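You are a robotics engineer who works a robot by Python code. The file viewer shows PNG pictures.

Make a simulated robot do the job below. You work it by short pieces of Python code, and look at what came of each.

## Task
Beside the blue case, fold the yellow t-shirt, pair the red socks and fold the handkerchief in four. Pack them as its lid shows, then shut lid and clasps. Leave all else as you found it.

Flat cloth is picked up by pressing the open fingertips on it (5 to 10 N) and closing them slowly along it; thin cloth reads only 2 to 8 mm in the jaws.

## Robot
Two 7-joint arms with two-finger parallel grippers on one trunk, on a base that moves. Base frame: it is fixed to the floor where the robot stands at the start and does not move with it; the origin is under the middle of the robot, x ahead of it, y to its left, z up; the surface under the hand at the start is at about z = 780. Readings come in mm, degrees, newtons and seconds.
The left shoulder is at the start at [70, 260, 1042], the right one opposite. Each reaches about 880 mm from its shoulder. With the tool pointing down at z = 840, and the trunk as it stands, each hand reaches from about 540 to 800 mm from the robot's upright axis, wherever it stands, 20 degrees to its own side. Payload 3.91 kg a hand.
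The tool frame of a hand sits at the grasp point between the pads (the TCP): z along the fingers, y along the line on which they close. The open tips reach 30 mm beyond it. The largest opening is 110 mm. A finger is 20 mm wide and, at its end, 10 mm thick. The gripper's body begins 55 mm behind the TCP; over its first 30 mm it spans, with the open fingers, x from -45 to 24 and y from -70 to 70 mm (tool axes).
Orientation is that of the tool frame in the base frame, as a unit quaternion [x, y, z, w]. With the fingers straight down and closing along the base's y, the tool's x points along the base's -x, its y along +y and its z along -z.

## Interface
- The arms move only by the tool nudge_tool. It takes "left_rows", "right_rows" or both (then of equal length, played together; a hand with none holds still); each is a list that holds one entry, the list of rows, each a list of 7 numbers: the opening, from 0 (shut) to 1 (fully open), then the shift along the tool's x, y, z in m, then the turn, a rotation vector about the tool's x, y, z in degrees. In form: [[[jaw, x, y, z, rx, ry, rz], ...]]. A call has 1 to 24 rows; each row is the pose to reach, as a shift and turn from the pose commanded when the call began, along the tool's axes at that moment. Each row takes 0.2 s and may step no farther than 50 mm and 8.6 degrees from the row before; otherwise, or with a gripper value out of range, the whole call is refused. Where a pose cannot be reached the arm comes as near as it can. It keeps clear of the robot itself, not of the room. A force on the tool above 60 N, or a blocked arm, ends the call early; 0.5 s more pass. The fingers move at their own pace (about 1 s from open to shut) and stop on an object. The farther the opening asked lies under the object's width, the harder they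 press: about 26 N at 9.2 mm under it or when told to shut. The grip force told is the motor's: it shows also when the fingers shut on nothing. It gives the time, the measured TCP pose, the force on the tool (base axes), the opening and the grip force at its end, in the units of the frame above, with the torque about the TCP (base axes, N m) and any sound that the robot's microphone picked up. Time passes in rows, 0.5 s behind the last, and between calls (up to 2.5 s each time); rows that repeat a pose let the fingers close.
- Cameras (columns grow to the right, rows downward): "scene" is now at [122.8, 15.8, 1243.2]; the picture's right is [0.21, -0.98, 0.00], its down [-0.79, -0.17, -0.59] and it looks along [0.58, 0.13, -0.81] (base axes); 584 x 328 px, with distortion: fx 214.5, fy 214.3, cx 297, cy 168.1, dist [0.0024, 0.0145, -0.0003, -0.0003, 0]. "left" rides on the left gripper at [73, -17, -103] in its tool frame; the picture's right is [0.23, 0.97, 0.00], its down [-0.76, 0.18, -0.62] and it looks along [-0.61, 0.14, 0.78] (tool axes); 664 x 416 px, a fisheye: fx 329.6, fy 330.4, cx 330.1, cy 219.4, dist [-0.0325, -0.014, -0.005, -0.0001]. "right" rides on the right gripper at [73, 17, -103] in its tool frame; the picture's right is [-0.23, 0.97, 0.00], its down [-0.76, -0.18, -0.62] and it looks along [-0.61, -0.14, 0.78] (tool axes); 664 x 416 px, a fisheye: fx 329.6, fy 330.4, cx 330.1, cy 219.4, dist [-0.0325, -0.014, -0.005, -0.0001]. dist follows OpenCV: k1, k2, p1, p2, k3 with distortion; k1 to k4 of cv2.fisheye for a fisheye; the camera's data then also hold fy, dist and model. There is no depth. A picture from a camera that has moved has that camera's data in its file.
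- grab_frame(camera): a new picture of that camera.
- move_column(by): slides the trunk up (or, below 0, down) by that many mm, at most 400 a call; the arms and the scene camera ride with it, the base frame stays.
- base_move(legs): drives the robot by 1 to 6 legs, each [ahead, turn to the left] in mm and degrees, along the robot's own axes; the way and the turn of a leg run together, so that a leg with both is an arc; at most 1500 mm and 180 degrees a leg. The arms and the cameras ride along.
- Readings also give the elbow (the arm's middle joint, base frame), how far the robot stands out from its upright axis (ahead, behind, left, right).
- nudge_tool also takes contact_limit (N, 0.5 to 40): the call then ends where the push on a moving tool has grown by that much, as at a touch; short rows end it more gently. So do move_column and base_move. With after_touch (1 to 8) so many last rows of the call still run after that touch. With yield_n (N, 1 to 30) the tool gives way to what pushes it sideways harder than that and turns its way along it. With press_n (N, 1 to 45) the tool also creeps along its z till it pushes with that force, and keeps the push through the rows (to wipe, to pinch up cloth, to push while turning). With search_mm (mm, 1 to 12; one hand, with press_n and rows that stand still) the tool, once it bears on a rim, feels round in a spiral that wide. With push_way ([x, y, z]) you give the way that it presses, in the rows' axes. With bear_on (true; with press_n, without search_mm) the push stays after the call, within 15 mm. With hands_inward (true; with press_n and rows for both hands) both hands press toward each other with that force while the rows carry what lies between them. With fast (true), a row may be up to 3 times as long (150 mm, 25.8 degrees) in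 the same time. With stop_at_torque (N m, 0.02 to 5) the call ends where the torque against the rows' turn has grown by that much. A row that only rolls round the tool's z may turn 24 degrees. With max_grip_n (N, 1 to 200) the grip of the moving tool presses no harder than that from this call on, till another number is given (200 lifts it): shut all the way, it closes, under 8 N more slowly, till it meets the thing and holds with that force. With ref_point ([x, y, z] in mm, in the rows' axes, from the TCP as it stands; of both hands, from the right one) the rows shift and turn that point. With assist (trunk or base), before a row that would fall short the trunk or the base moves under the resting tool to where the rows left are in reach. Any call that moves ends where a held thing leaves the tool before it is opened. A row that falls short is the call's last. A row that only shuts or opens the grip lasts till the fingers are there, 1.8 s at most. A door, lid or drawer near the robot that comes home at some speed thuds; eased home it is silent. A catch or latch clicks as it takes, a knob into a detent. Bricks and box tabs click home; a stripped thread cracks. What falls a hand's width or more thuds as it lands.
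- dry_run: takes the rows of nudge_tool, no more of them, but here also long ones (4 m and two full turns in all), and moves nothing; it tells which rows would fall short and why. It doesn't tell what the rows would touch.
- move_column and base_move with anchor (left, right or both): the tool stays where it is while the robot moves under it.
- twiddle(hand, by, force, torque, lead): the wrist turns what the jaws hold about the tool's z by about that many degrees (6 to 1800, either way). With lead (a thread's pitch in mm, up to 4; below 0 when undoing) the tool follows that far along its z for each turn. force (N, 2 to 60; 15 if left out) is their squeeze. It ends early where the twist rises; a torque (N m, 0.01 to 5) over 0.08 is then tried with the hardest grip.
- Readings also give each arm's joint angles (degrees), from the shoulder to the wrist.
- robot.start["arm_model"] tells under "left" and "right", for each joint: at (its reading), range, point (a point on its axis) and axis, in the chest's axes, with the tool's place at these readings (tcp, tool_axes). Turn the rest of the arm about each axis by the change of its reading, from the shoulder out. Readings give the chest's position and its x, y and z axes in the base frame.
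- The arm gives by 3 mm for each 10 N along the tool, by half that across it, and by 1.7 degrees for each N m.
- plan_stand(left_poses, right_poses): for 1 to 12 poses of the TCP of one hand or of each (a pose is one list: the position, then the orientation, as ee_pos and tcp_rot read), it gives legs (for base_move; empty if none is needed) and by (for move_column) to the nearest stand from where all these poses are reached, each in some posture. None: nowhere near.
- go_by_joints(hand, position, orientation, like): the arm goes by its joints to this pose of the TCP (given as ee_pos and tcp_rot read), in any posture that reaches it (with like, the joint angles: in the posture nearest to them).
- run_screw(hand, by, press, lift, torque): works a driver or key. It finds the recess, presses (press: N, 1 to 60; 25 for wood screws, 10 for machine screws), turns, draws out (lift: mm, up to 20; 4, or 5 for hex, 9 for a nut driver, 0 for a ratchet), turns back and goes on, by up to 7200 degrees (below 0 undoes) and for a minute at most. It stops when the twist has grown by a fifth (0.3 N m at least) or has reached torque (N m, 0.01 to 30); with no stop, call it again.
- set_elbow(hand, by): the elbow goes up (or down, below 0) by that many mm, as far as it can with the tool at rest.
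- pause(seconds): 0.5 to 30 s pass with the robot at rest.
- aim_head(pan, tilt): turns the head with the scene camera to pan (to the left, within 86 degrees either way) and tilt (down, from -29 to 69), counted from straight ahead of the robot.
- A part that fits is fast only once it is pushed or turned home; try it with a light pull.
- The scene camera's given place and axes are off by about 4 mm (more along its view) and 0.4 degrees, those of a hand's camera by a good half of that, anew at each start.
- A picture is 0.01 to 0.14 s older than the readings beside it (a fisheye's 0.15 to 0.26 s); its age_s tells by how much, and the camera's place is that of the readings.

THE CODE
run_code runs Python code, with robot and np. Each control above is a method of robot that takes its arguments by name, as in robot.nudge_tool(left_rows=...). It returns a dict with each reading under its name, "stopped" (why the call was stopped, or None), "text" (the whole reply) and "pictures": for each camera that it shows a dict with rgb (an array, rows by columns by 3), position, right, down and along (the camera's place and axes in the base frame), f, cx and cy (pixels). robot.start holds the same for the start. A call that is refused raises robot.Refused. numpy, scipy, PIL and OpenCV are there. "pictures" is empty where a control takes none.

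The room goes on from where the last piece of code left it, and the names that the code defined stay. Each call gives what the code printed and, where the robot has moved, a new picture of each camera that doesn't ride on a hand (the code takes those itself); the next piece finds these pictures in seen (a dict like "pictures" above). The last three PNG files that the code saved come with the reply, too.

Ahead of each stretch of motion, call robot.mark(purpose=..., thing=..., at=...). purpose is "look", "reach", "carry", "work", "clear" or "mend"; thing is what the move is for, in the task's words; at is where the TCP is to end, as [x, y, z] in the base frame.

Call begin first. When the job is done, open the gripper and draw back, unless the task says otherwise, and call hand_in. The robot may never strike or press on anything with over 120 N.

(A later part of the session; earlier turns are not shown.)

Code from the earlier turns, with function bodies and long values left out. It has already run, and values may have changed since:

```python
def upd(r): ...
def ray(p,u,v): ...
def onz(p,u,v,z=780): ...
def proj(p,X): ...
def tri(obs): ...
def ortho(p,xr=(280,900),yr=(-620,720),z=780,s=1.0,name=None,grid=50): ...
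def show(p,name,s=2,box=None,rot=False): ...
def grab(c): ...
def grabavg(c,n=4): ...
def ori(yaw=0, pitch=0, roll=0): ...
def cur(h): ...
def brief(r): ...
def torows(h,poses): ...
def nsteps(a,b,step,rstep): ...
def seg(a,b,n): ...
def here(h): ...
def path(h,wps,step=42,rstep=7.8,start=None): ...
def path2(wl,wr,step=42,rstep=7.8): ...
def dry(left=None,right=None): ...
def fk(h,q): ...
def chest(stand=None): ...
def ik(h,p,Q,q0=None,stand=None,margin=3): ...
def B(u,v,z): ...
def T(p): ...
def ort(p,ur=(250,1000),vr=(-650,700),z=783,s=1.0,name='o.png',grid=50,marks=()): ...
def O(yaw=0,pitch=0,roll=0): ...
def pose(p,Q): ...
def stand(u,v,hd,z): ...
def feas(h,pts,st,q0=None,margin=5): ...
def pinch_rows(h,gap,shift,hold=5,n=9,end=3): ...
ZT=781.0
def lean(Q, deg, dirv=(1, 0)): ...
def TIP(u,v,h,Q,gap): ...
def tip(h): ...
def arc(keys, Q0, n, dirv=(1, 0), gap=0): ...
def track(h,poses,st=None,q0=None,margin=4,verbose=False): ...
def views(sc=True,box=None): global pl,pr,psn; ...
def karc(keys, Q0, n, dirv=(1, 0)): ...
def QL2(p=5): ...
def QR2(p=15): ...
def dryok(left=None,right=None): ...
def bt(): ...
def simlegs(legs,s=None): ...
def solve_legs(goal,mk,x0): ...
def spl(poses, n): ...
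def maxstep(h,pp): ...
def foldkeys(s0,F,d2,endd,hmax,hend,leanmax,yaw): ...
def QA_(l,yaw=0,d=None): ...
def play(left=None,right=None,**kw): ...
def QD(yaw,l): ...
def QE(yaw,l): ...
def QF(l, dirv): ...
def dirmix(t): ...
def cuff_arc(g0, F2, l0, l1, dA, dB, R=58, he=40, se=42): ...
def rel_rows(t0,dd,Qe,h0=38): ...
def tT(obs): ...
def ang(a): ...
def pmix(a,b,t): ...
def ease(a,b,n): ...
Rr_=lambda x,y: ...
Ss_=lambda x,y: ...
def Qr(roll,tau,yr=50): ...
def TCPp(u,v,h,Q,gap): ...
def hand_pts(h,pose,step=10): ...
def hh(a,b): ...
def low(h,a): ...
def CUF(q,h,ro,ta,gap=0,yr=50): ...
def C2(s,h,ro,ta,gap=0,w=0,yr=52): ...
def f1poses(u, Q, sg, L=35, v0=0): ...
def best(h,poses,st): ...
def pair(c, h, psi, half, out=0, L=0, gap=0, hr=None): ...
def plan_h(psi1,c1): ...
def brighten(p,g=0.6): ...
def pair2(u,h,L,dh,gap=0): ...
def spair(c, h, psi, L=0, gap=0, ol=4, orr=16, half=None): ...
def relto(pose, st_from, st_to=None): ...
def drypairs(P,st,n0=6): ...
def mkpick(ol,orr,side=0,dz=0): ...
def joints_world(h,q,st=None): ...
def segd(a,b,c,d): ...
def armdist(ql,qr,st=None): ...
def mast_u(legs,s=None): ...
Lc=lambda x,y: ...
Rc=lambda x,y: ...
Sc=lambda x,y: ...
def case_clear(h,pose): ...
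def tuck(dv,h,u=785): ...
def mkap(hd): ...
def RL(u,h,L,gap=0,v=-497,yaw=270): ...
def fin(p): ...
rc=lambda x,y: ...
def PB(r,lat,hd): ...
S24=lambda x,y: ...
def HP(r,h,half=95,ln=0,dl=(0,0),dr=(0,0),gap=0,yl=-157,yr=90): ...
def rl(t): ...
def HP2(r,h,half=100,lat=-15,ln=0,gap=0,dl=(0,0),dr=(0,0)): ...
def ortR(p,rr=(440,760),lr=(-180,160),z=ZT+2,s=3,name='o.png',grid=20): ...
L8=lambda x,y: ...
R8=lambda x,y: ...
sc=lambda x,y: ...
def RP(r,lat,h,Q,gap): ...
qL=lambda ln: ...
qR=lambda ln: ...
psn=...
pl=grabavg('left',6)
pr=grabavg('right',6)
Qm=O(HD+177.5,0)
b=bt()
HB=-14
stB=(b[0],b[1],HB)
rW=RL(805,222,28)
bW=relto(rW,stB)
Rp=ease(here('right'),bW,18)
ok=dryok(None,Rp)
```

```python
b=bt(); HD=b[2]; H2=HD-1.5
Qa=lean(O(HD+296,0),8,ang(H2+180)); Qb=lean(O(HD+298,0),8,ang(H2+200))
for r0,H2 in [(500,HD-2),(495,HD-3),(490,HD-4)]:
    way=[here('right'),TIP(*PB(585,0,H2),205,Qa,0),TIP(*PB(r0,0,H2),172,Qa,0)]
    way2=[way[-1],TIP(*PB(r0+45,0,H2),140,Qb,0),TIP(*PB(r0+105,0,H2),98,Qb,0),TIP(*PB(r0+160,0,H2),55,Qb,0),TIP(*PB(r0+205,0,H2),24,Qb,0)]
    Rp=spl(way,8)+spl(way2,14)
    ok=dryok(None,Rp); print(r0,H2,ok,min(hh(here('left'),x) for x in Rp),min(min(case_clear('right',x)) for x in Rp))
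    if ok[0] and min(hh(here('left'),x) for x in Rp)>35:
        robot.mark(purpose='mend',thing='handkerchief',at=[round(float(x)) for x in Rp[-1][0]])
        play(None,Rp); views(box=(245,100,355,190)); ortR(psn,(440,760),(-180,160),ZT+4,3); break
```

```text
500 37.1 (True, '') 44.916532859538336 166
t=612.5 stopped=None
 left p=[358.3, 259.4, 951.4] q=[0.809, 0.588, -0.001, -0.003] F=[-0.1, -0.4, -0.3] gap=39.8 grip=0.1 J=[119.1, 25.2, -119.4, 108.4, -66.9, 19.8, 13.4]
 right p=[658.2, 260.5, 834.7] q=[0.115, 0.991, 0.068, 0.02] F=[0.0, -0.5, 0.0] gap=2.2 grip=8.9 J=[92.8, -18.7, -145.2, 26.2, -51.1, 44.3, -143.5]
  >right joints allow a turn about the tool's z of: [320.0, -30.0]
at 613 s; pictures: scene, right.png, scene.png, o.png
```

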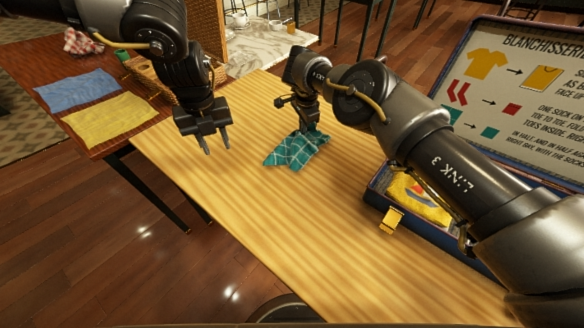

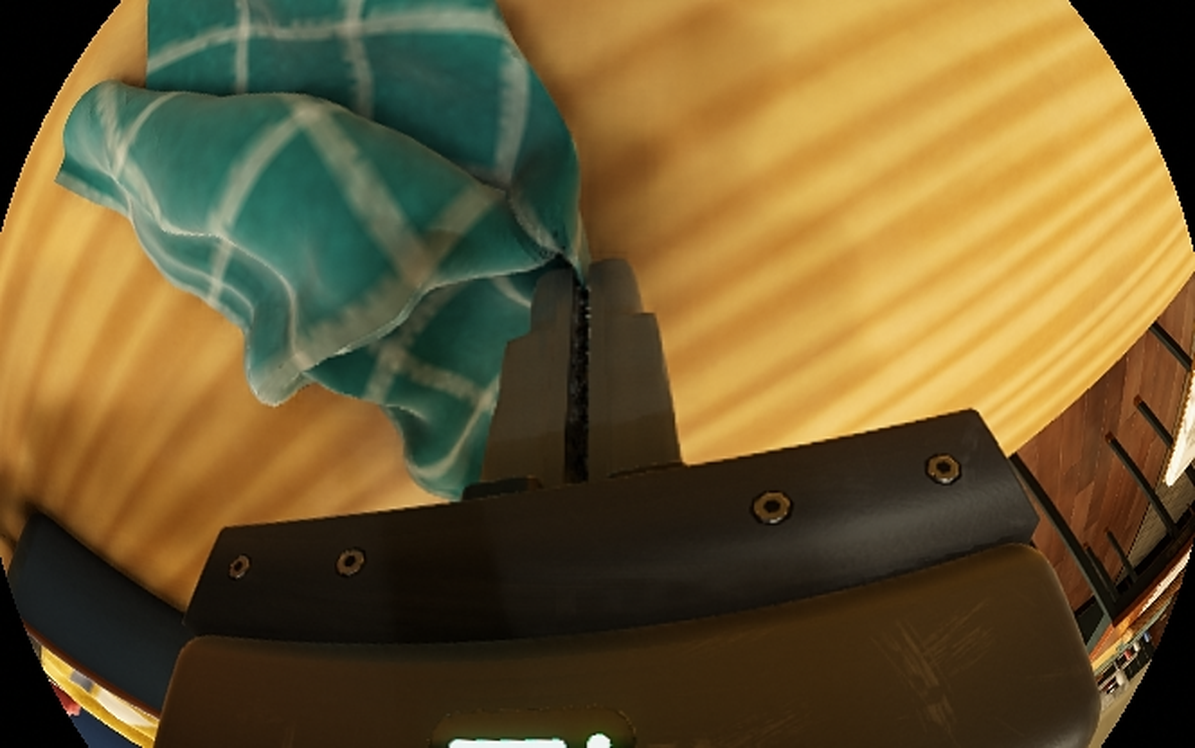

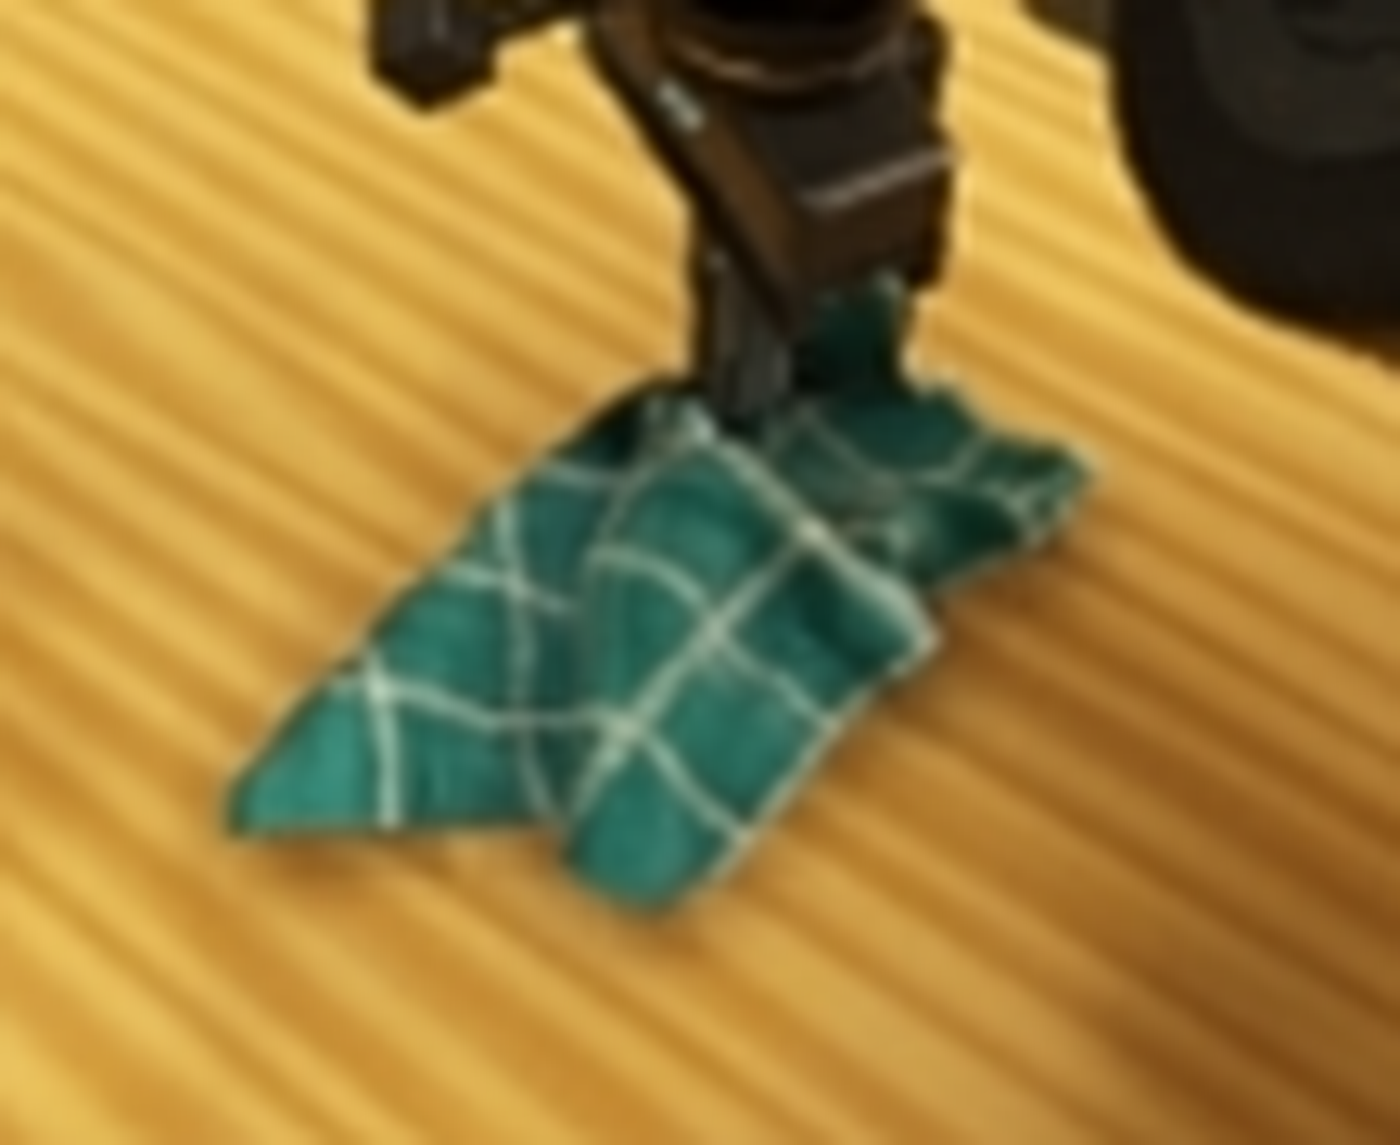

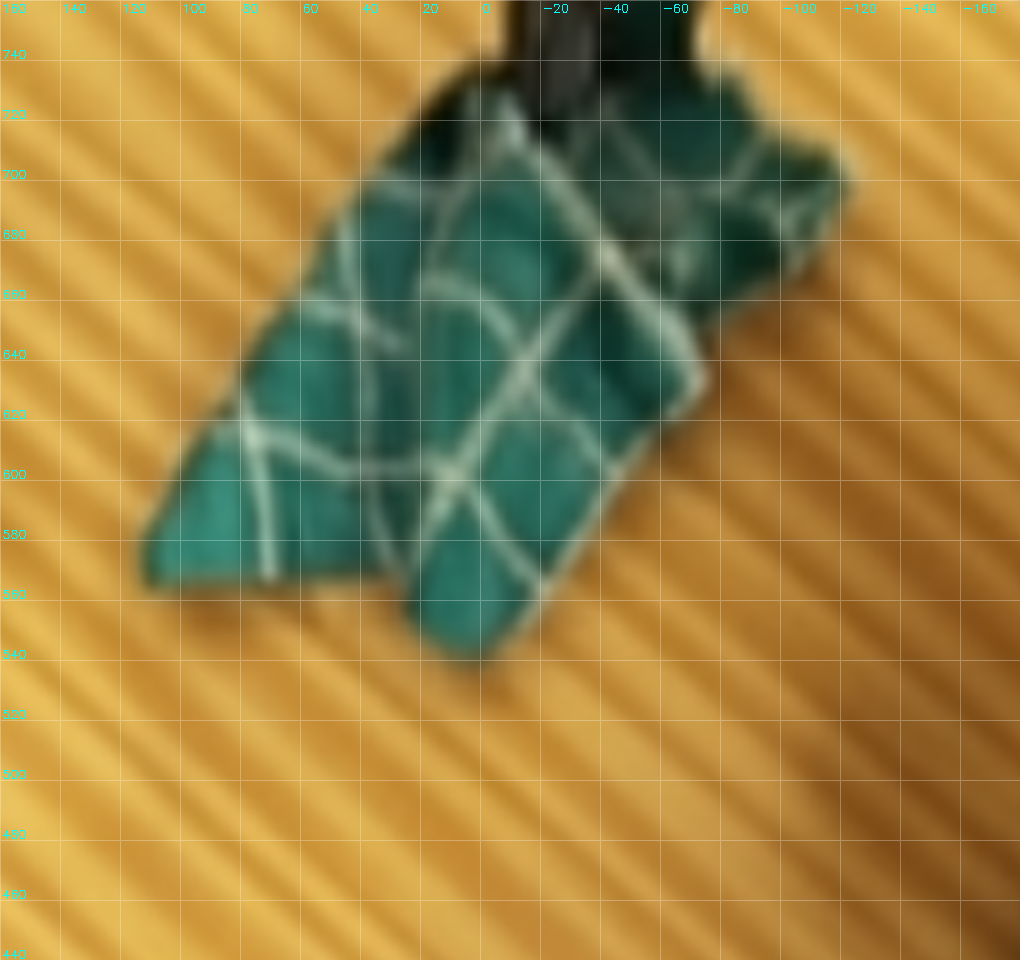

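```python
p,Q=cur('right'); t=tip('right')
r1=TIP(t[0],t[1],t[2],Q,20); r2=TIP(t[0],t[1]-1,t[2]+6,Q,30); r3=TIP(t[0]-4,t[1]-10,t[2]+70,Q,38)
rE=RP(590,-85,125,O(HD+270,0),38)
Rp=[pmix(here('right'),r1,0.6),r1,r2]+spl([r2,r3,rE],9)
lE=RP(568,112,70,O(HD-90,3),38)
Lp=ease(here('left'),lE,12)
print([round(hh(x,y)) for x,y in zip(Lp,Rp)])
ok=dryok(Lp,Rp); print(ok)
if ok[0]:
    robot.mark(purpose='reach',thing='handkerchief',at=[round(float(x)) for x in lE[0]])
    play(Lp,Rp); views(box=(245,110,355,190))
    ortR(pl,(510,660),(-20,150),ZT+6,6,'left.png'); ortR(pr,(510,660),(-70,100),ZT+6,6,'right.png'); show(psn,'scene.png',12,box=(250,120,345,185))
```

```text
[131, 124, 114, 101, 89, 74, 58, 45, 42, 52, 68, 73]
(True, '')
t=615.9 stopped=None
 left p=[465.4, 251.0, 880.8] q=[0.348, 0.937, -0.008, 0.025] F=[-0.4, -0.3, -0.4] gap=39.8 grip=0.0 J=[103.8, 13.2, -112.7, 85.8, -68.5, 15.6, 73.3]
 right p=[630.0, 136.9, 936.1] q=[0.347, 0.938, 0.001, -0.001] F=[-0.1, 0.0, 0.1] gap=36.8 grip=0.1 J=[110.3, 4.3, -116.2, 75.4, -70.9, 25.7, -109.4]
  >left joints allow a turn about the tool's z of: [260.0, -100.0]
  >right joints allow a turn about the tool's z of: [280.0, -80.0]
at 616 s; pictures: scene, left.png, right.png, scene.png
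```

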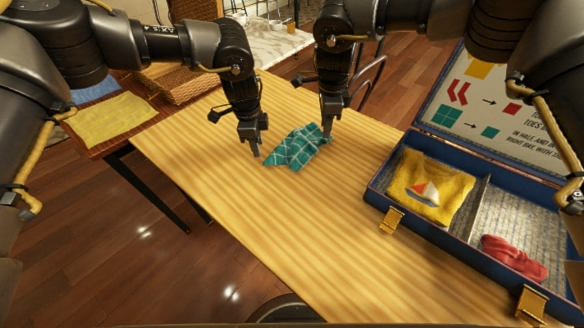

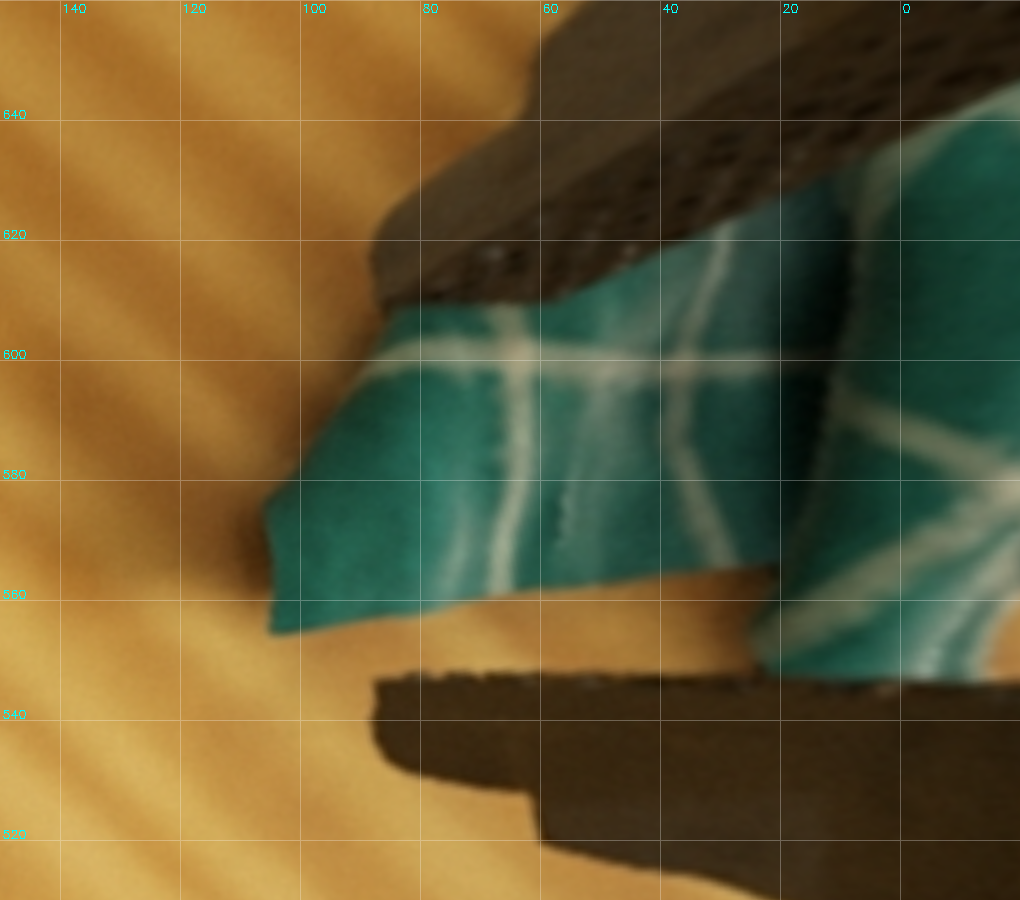

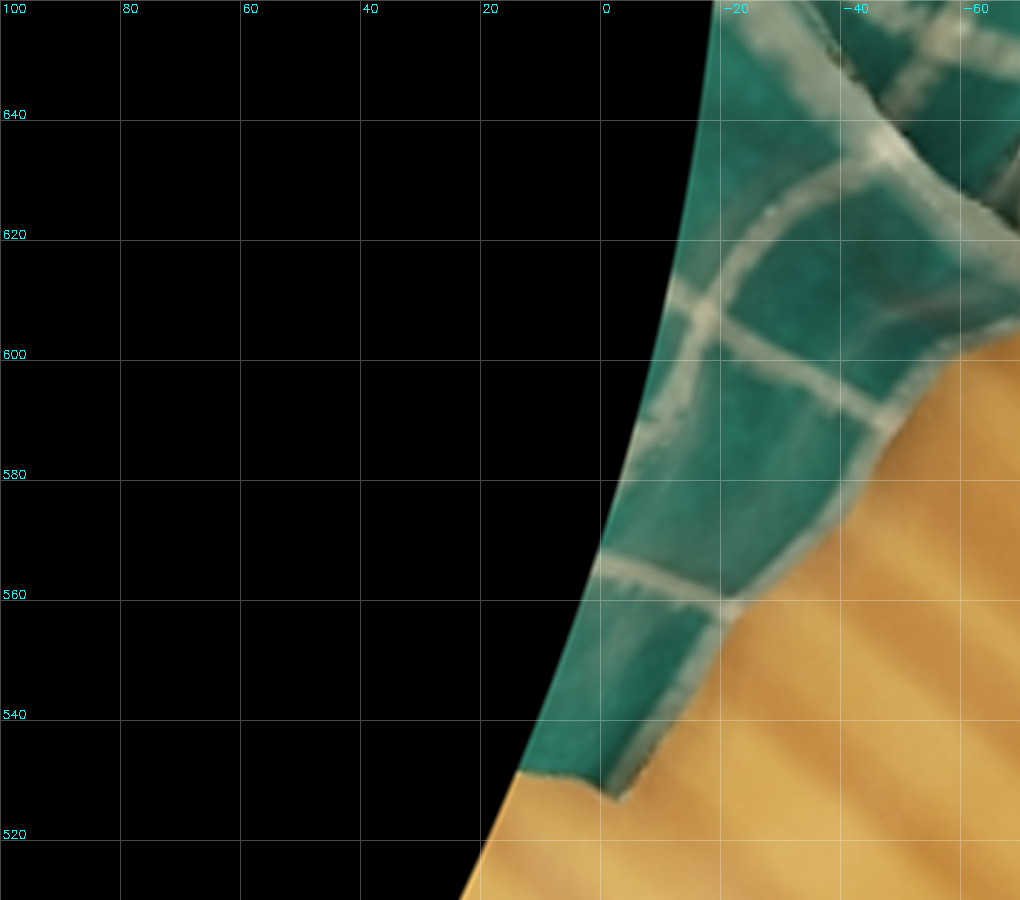

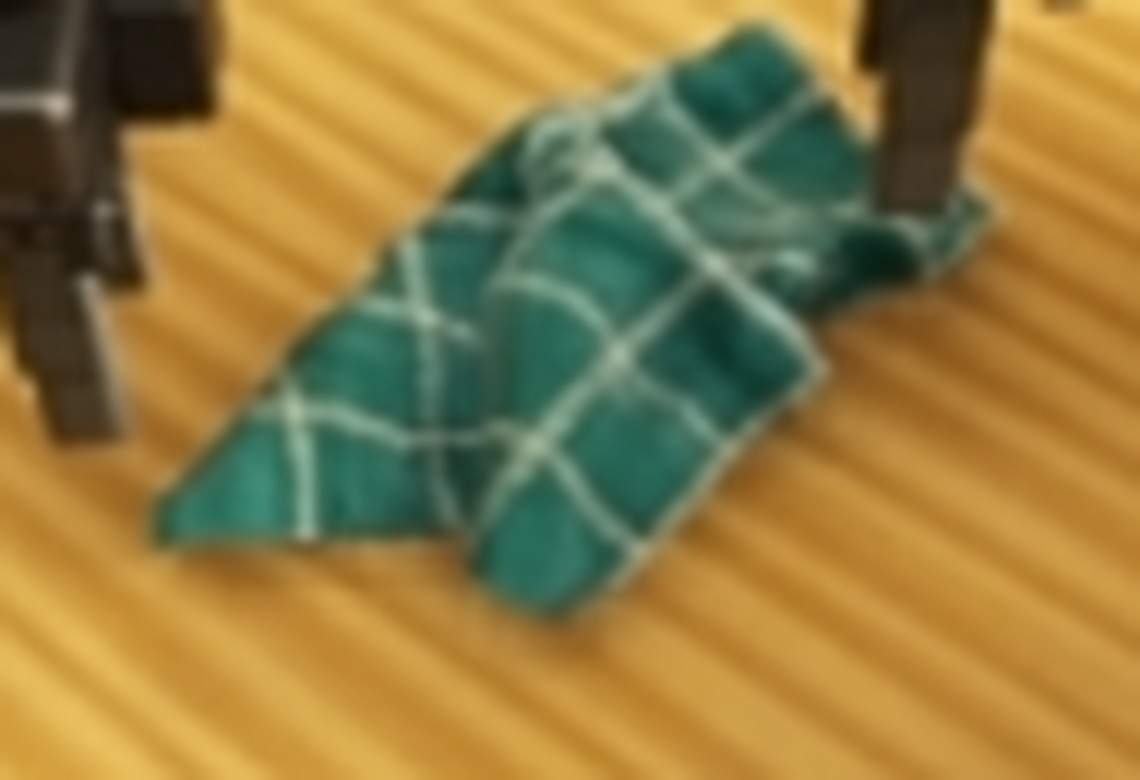

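```python
QL=O(HD-150,0)
lG=RP(561.5,93.7,11,QL,38)
Lp=spl([here('left'),RP(563,98,42,O(HD-132,1),38),lG],9)
Rp=ease(here('right'),RP(575,-115,125,O(HD+272,0),38),6); Rp+=[Rp[-1]]*3
print([round(hh(x,y)) for x,y in zip(Lp,Rp)],min(min(case_clear('right',x)) for x in Rp))
ok=dryok(Lp,Rp); print(ok)
if ok[0]:
    robot.mark(purpose='reach',thing='handkerchief',at=[round(float(x)) for x in lG[0]])
    r=play(Lp,Rp,quiet=True)
    show(grab('left'),'o.png',1.4)
    robot.mark(purpose='work',thing='handkerchief',at=[round(float(x)) for x in lG[0]])
    sh=4*np.array(ang(HD-60))
    r=play(pinch_rows('left',38,tuple(sh),hold=6,n=8),None,press_n=7); print(rl(tip('left')))
    pl=grabavg('left',3); show(pl,'left.png',1.8)
```

```text
[74, 71, 72, 74, 78, 80, 78, 76, 75] 120
(True, '')
t=629.1 stopped=None
 left p=[480.7, 230.8, 811.4] q=[0.771, 0.637, 0.0, 0.0] F=[-0.2, -1.3, 6.5] gap=1.8 grip=13.0 J=[101.7, 4.6, -126.0, 82.7, -56.5, 15.8, 19.0]
 right p=[642.0, 105.4, 936.1] q=[0.334, 0.943, 0.0, 0.003] F=[-0.4, -0.3, 0.0] gap=36.8 grip=0.1 J=[111.1, 9.5, -115.5, 83.2, -71.0, 23.0, -109.0]
  >left joints allow a turn about the tool's z of: [200.0, -160.0]
[563.4  89.    0.4]
at 629 s; pictures: scene, o.png, left.png
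```

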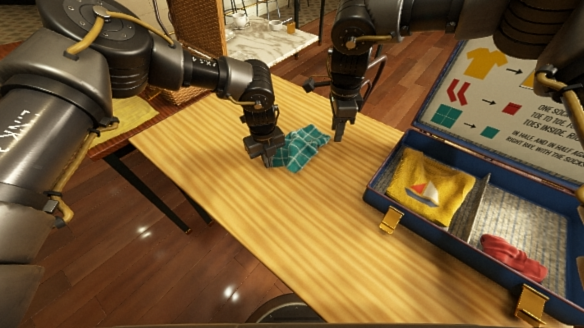

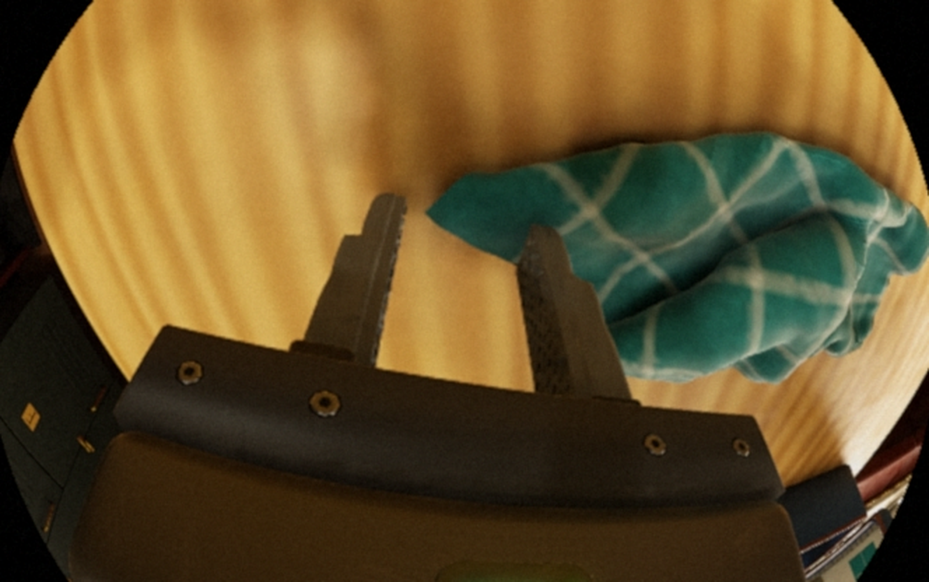

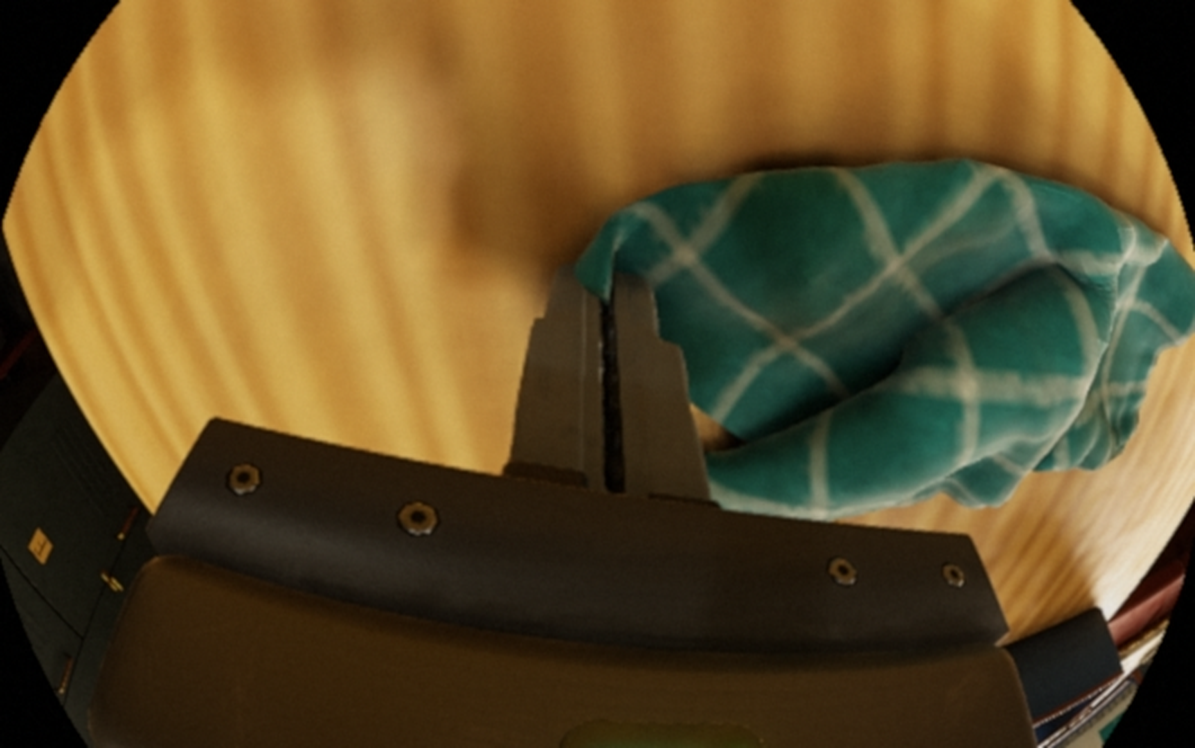

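```python
QL2=lean(O(HD-153,0),14,ang(HD+90))
lE=RP(572,165,62,QL2,0)
Lp=spl([here('left'),RP(565,105,25,lean(QL,3,ang(HD+90)),0),lE],10); Lp=[(p,q,0) for p,q,_ in Lp]
Rp=ease(here('right'),RP(548,-30,95,O(HD+275,0),38),10)
print([round(hh(x,y)) for x,y in zip(Lp,Rp)])
ok=dryok(Lp,Rp); print(ok)
if ok[0]:
    robot.mark(purpose='work',thing='handkerchief',at=[round(float(x)) for x in lE[0]])
    play(Lp,Rp); views(box=(225,110,355,195))
    ortR(pr,(490,660),(-70,110),ZT+6,6,'o.png')
```

```text
[67, 63, 60, 57, 53, 54, 57, 50, 46, 53]
(True, '')
t=632.3 stopped=None
 left p=[422.4, 293.0, 868.1] q=[0.781, 0.613, 0.021, 0.12] F=[0.2, 0.0, -0.5] gap=1.8 grip=12.4 J=[106.7, 25.1, -123.0, 91.7, -50.4, 19.9, 6.6]
 right p=[560.3, 141.4, 906.1] q=[0.308, 0.951, 0.0, -0.003] F=[0.3, -0.3, 0.2] gap=36.8 grip=0.0 J=[107.4, 0.0, -112.9, 81.4, -69.5, 20.6, -103.4]
  >left joints allow a turn about the tool's z of: [190.0, -170.0]
  >right joints allow a turn about the tool's z of: [280.0, -90.0]
at 632 s; pictures: scene, right.png, scene.png, o.png
```

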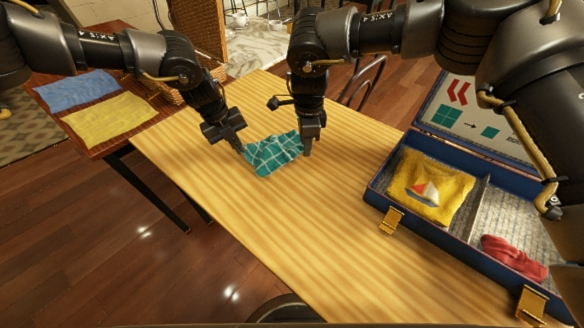

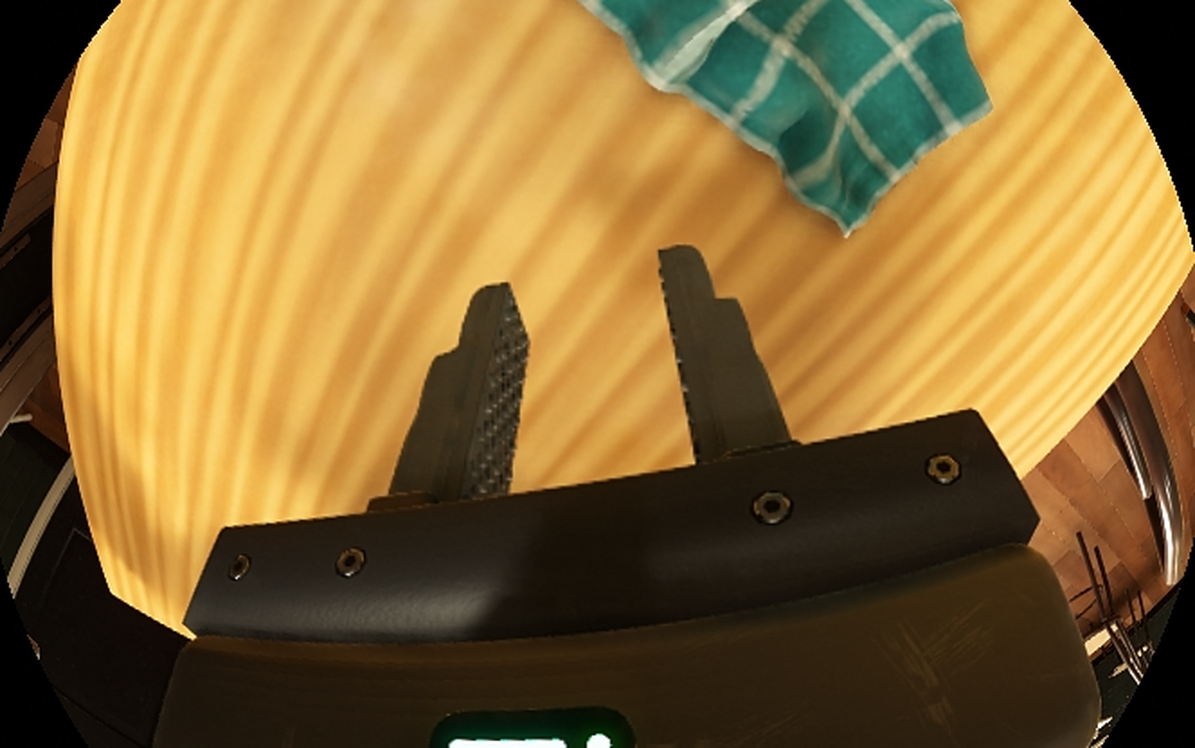

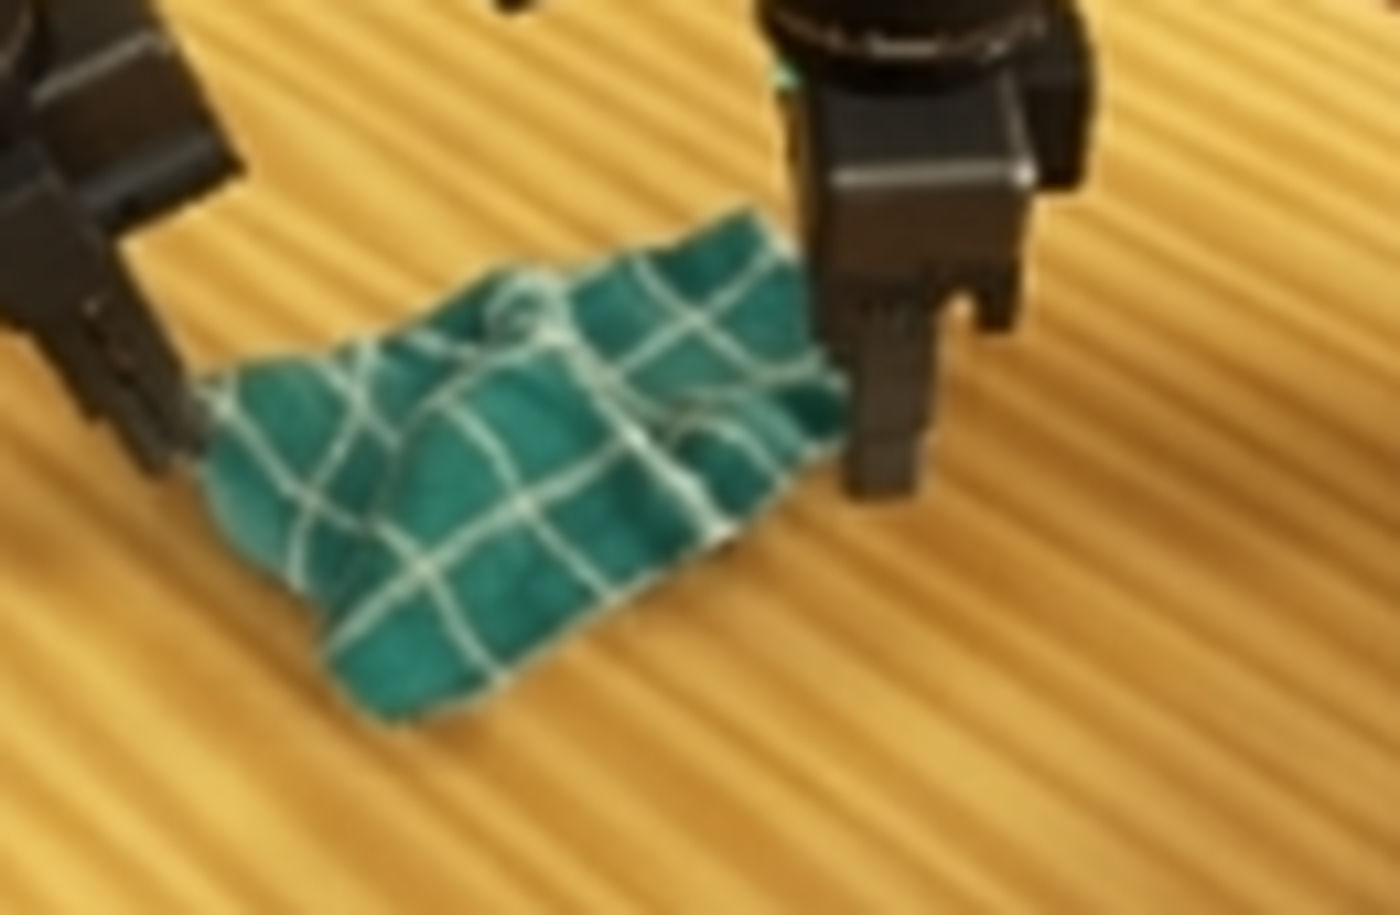

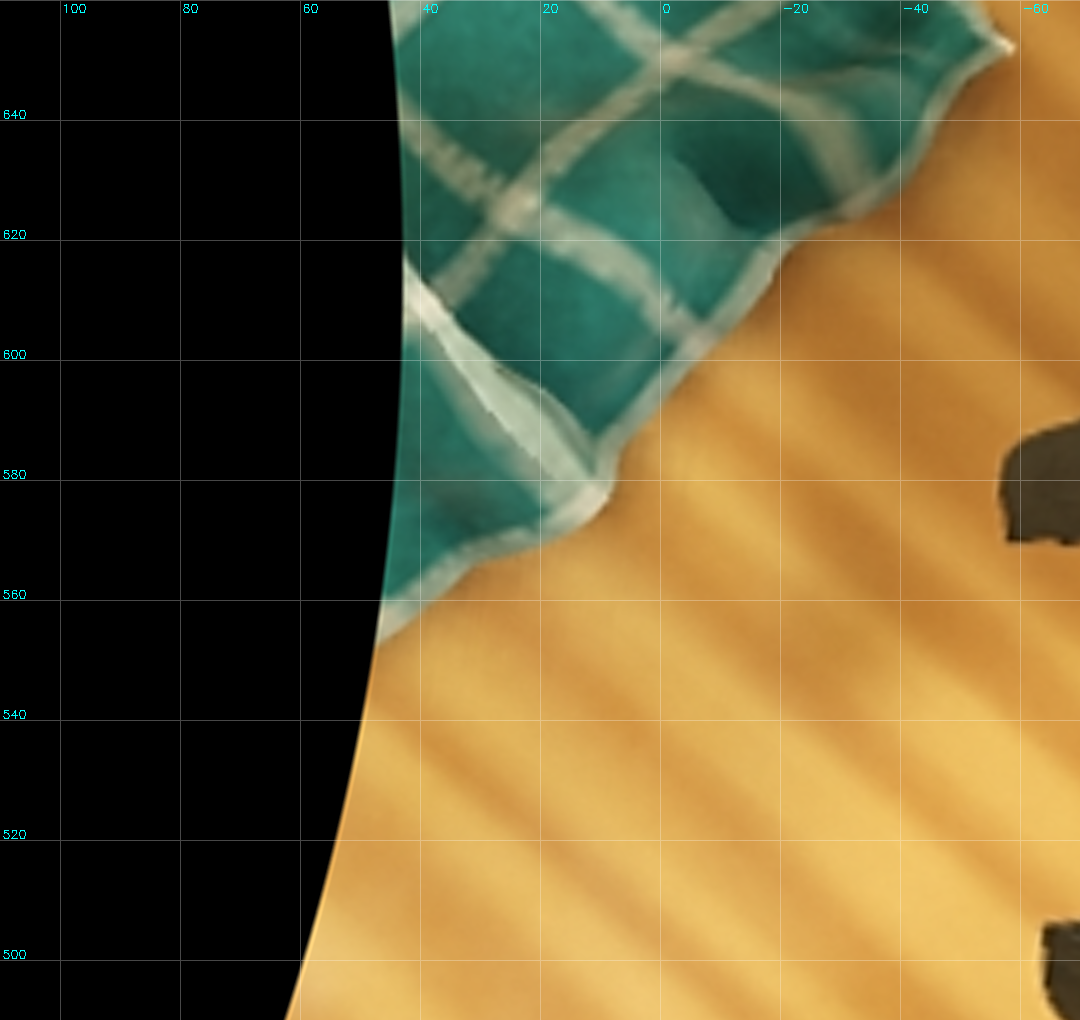

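```python
l1=RP(585,178,30,lean(O(HD-150,0),8,ang(HD+90)),0); l2=RP(588,182,22,lean(O(HD-150,0),6,ang(HD+90)),24); l3=RP(580,180,55,lean(O(HD-140,0),4,ang(HD+90)),38)
lE=RP(528,125,75,O(HD-120,0),38)
Lp=ease(here('left'),l1,3); Lp=[(p,q,0) for p,q,_ in Lp]; Lp+=[pmix(l1,l2,0.5),l2,l2]+spl([l2,l3,lE],8)
rE=RP(648,-55,70,O(HD+200,0),38)
Rp=ease(here('right'),rE,14)
print([round(hh(x,y)) for x,y in zip(Lp,Rp)])
ok=dryok(Lp,Rp); print(ok)
if ok[0]:
    robot.mark(purpose='reach',thing='handkerchief',at=[round(float(x)) for x in rE[0]])
    play(Lp,Rp); views(box=(225,110,355,195))
    pl=grabavg('left',6); pr=grabavg('right',6)
    ortR(pl,(480,640),(10,190),ZT+6,6,'left.png'); ortR(pr,(590,750),(-100,80),ZT+6,6,'right.png'); show(psn,'scene.png',12,box=(232,120,332,190))
```

```text
[61, 70, 77, 81, 89, 99, 103, 94, 88, 84, 81, 78, 70, 58]
(True, '')
t=636.3 stopped=None
 left p=[430.7, 227.3, 885.2] q=[0.582, 0.813, 0.001, 0.001] F=[-0.2, -0.1, -0.2] gap=36.8 grip=0.0 J=[107.7, 14.6, -116.0, 97.7, -66.5, 14.1, 51.8]
 right p=[646.0, 200.2, 880.7] q=[0.822, 0.569, -0.002, 0.0] F=[0.0, -0.3, 0.2] gap=36.8 grip=0.1 J=[100.0, -9.8, -123.7, 42.2, -72.5, 32.7, -56.2]
  >left joints allow a turn about the tool's z of: [230.0, -120.0]
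  >right joints allow a turn about the tool's z of: [240.0, -140.0]
at 636 s; pictures: scene, left.png, right.png, scene.png
```

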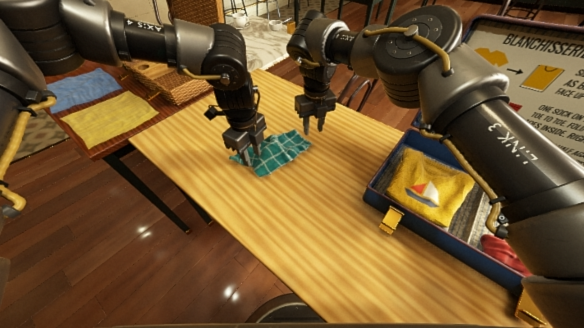

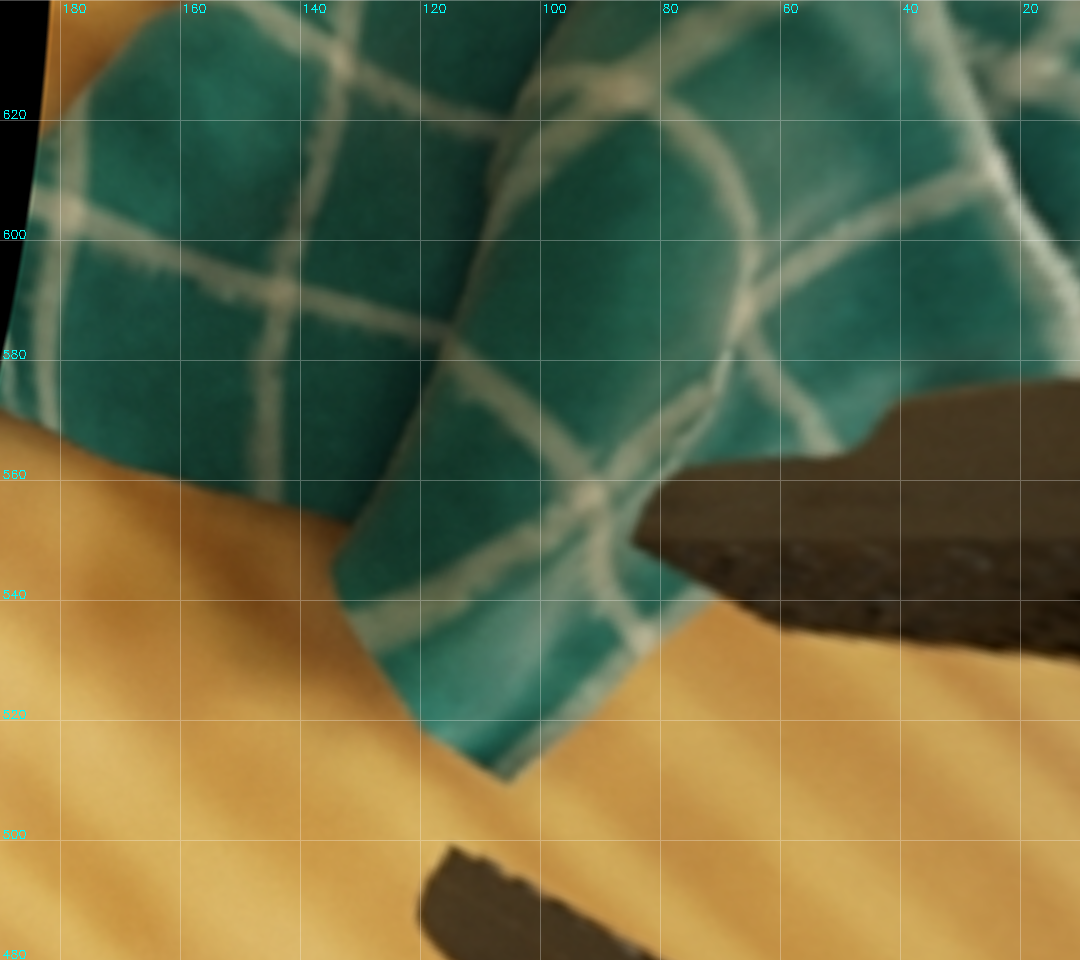

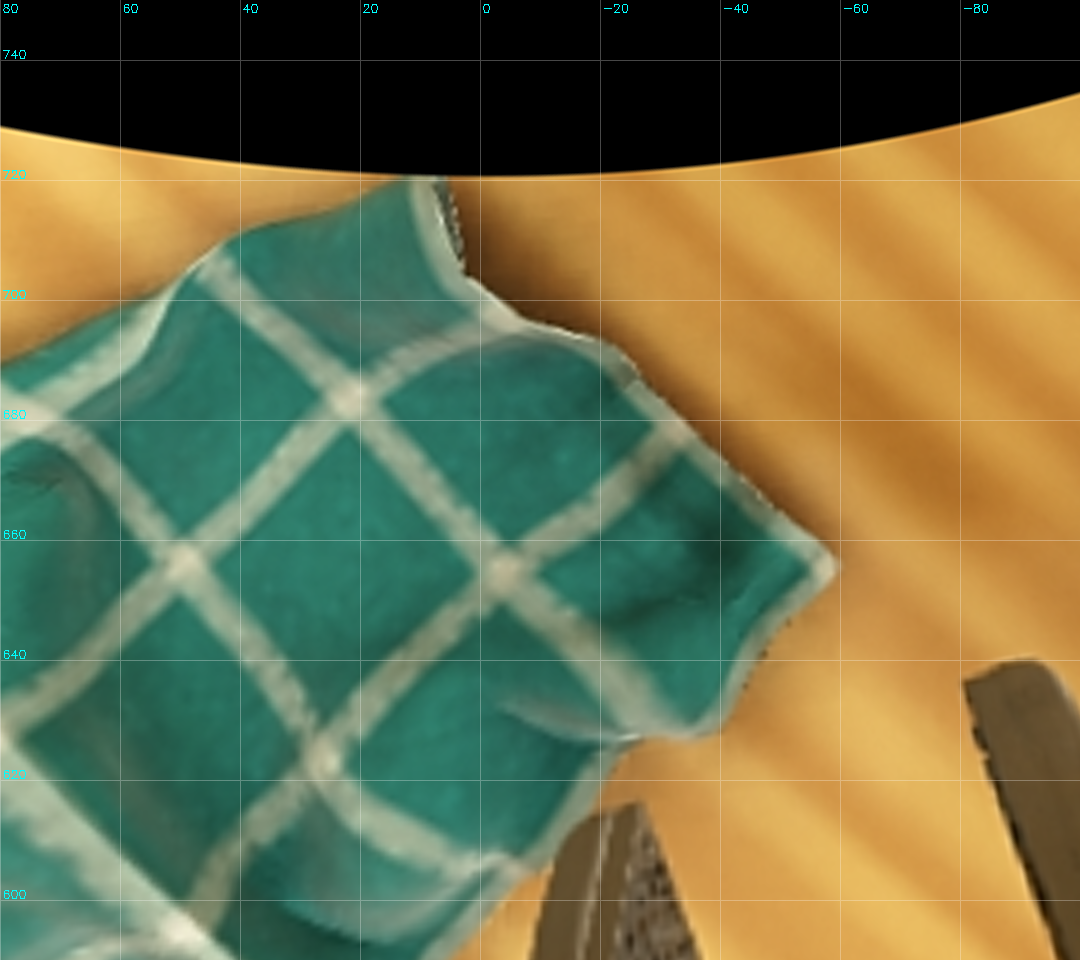

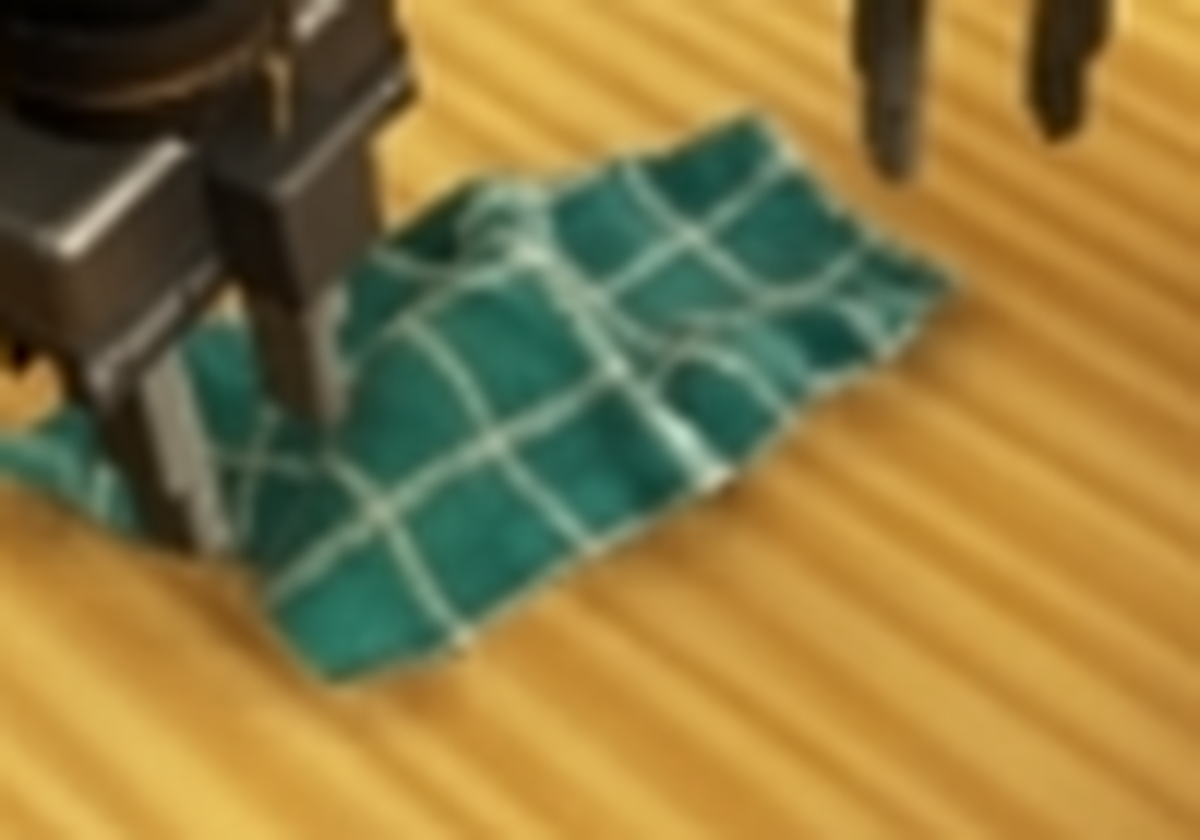

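```python
x=proj(pr,B(*PB(660,-30,HD),ZT+6)); print(x)
p1_=grab('right')
show(brighten(p1_,0.7),'right.png',7,box=(int(x[0]-100),max(0,int(x[1]-75)),int(x[0]+80),int(x[1]+70)))
psn=grabavg('scene',16); show(brighten(psn,0.8),'scene.png',28,box=(280,125,320,160))
L8=lambda r,l,p=pl:(p,*proj(p,B(*PB(r,l,HD),ZT+6)))
sc=lambda x,y:(psn,232+x/12-.5,120+y/12-.5)
for a,c,p_ in [((509.5,105.5),(335,685),pl),((535,128),(272,605),pl),((557,91),(382,515),pl),((533,83),(462,643),pl),((656,-59),(958,280),pr),((678,-31),(865,250),pr),((656,-3),(775,295),pr)]:
    X,e=tT([L8(*a,p_),sc(*c)]); print(rl(X),e)
```

```text
[291.2  96. ]
[510.4 112.1  16.2] [array([-2.6, -2.1]), array([ 0.6, -0.4])]
[535.2 132.3  16.3] [array([-1.2, -0.9]), array([ 0.2, -0.2])]
[555.6 103.9  29.1] [array([-1.2, -0.9]), array([ 0.2, -0.2])]
[532.1  83.2   4.4] [array([-1.4, -1. ]), array([ 0.3, -0.3])]
[658.3 -55.4  12.3] [array([-5.2, -0.8]), array([ 0.9, -0. ])]
[677.9 -28.2   4.6] [array([-4.4, -0.7]), array([0.8, 0.1])]
[656.5  -0.8   6.8] [array([-3.6, -0.5]), array([0.6, 0.2])]
at 636 s; pictures: right.png, scene.png
```

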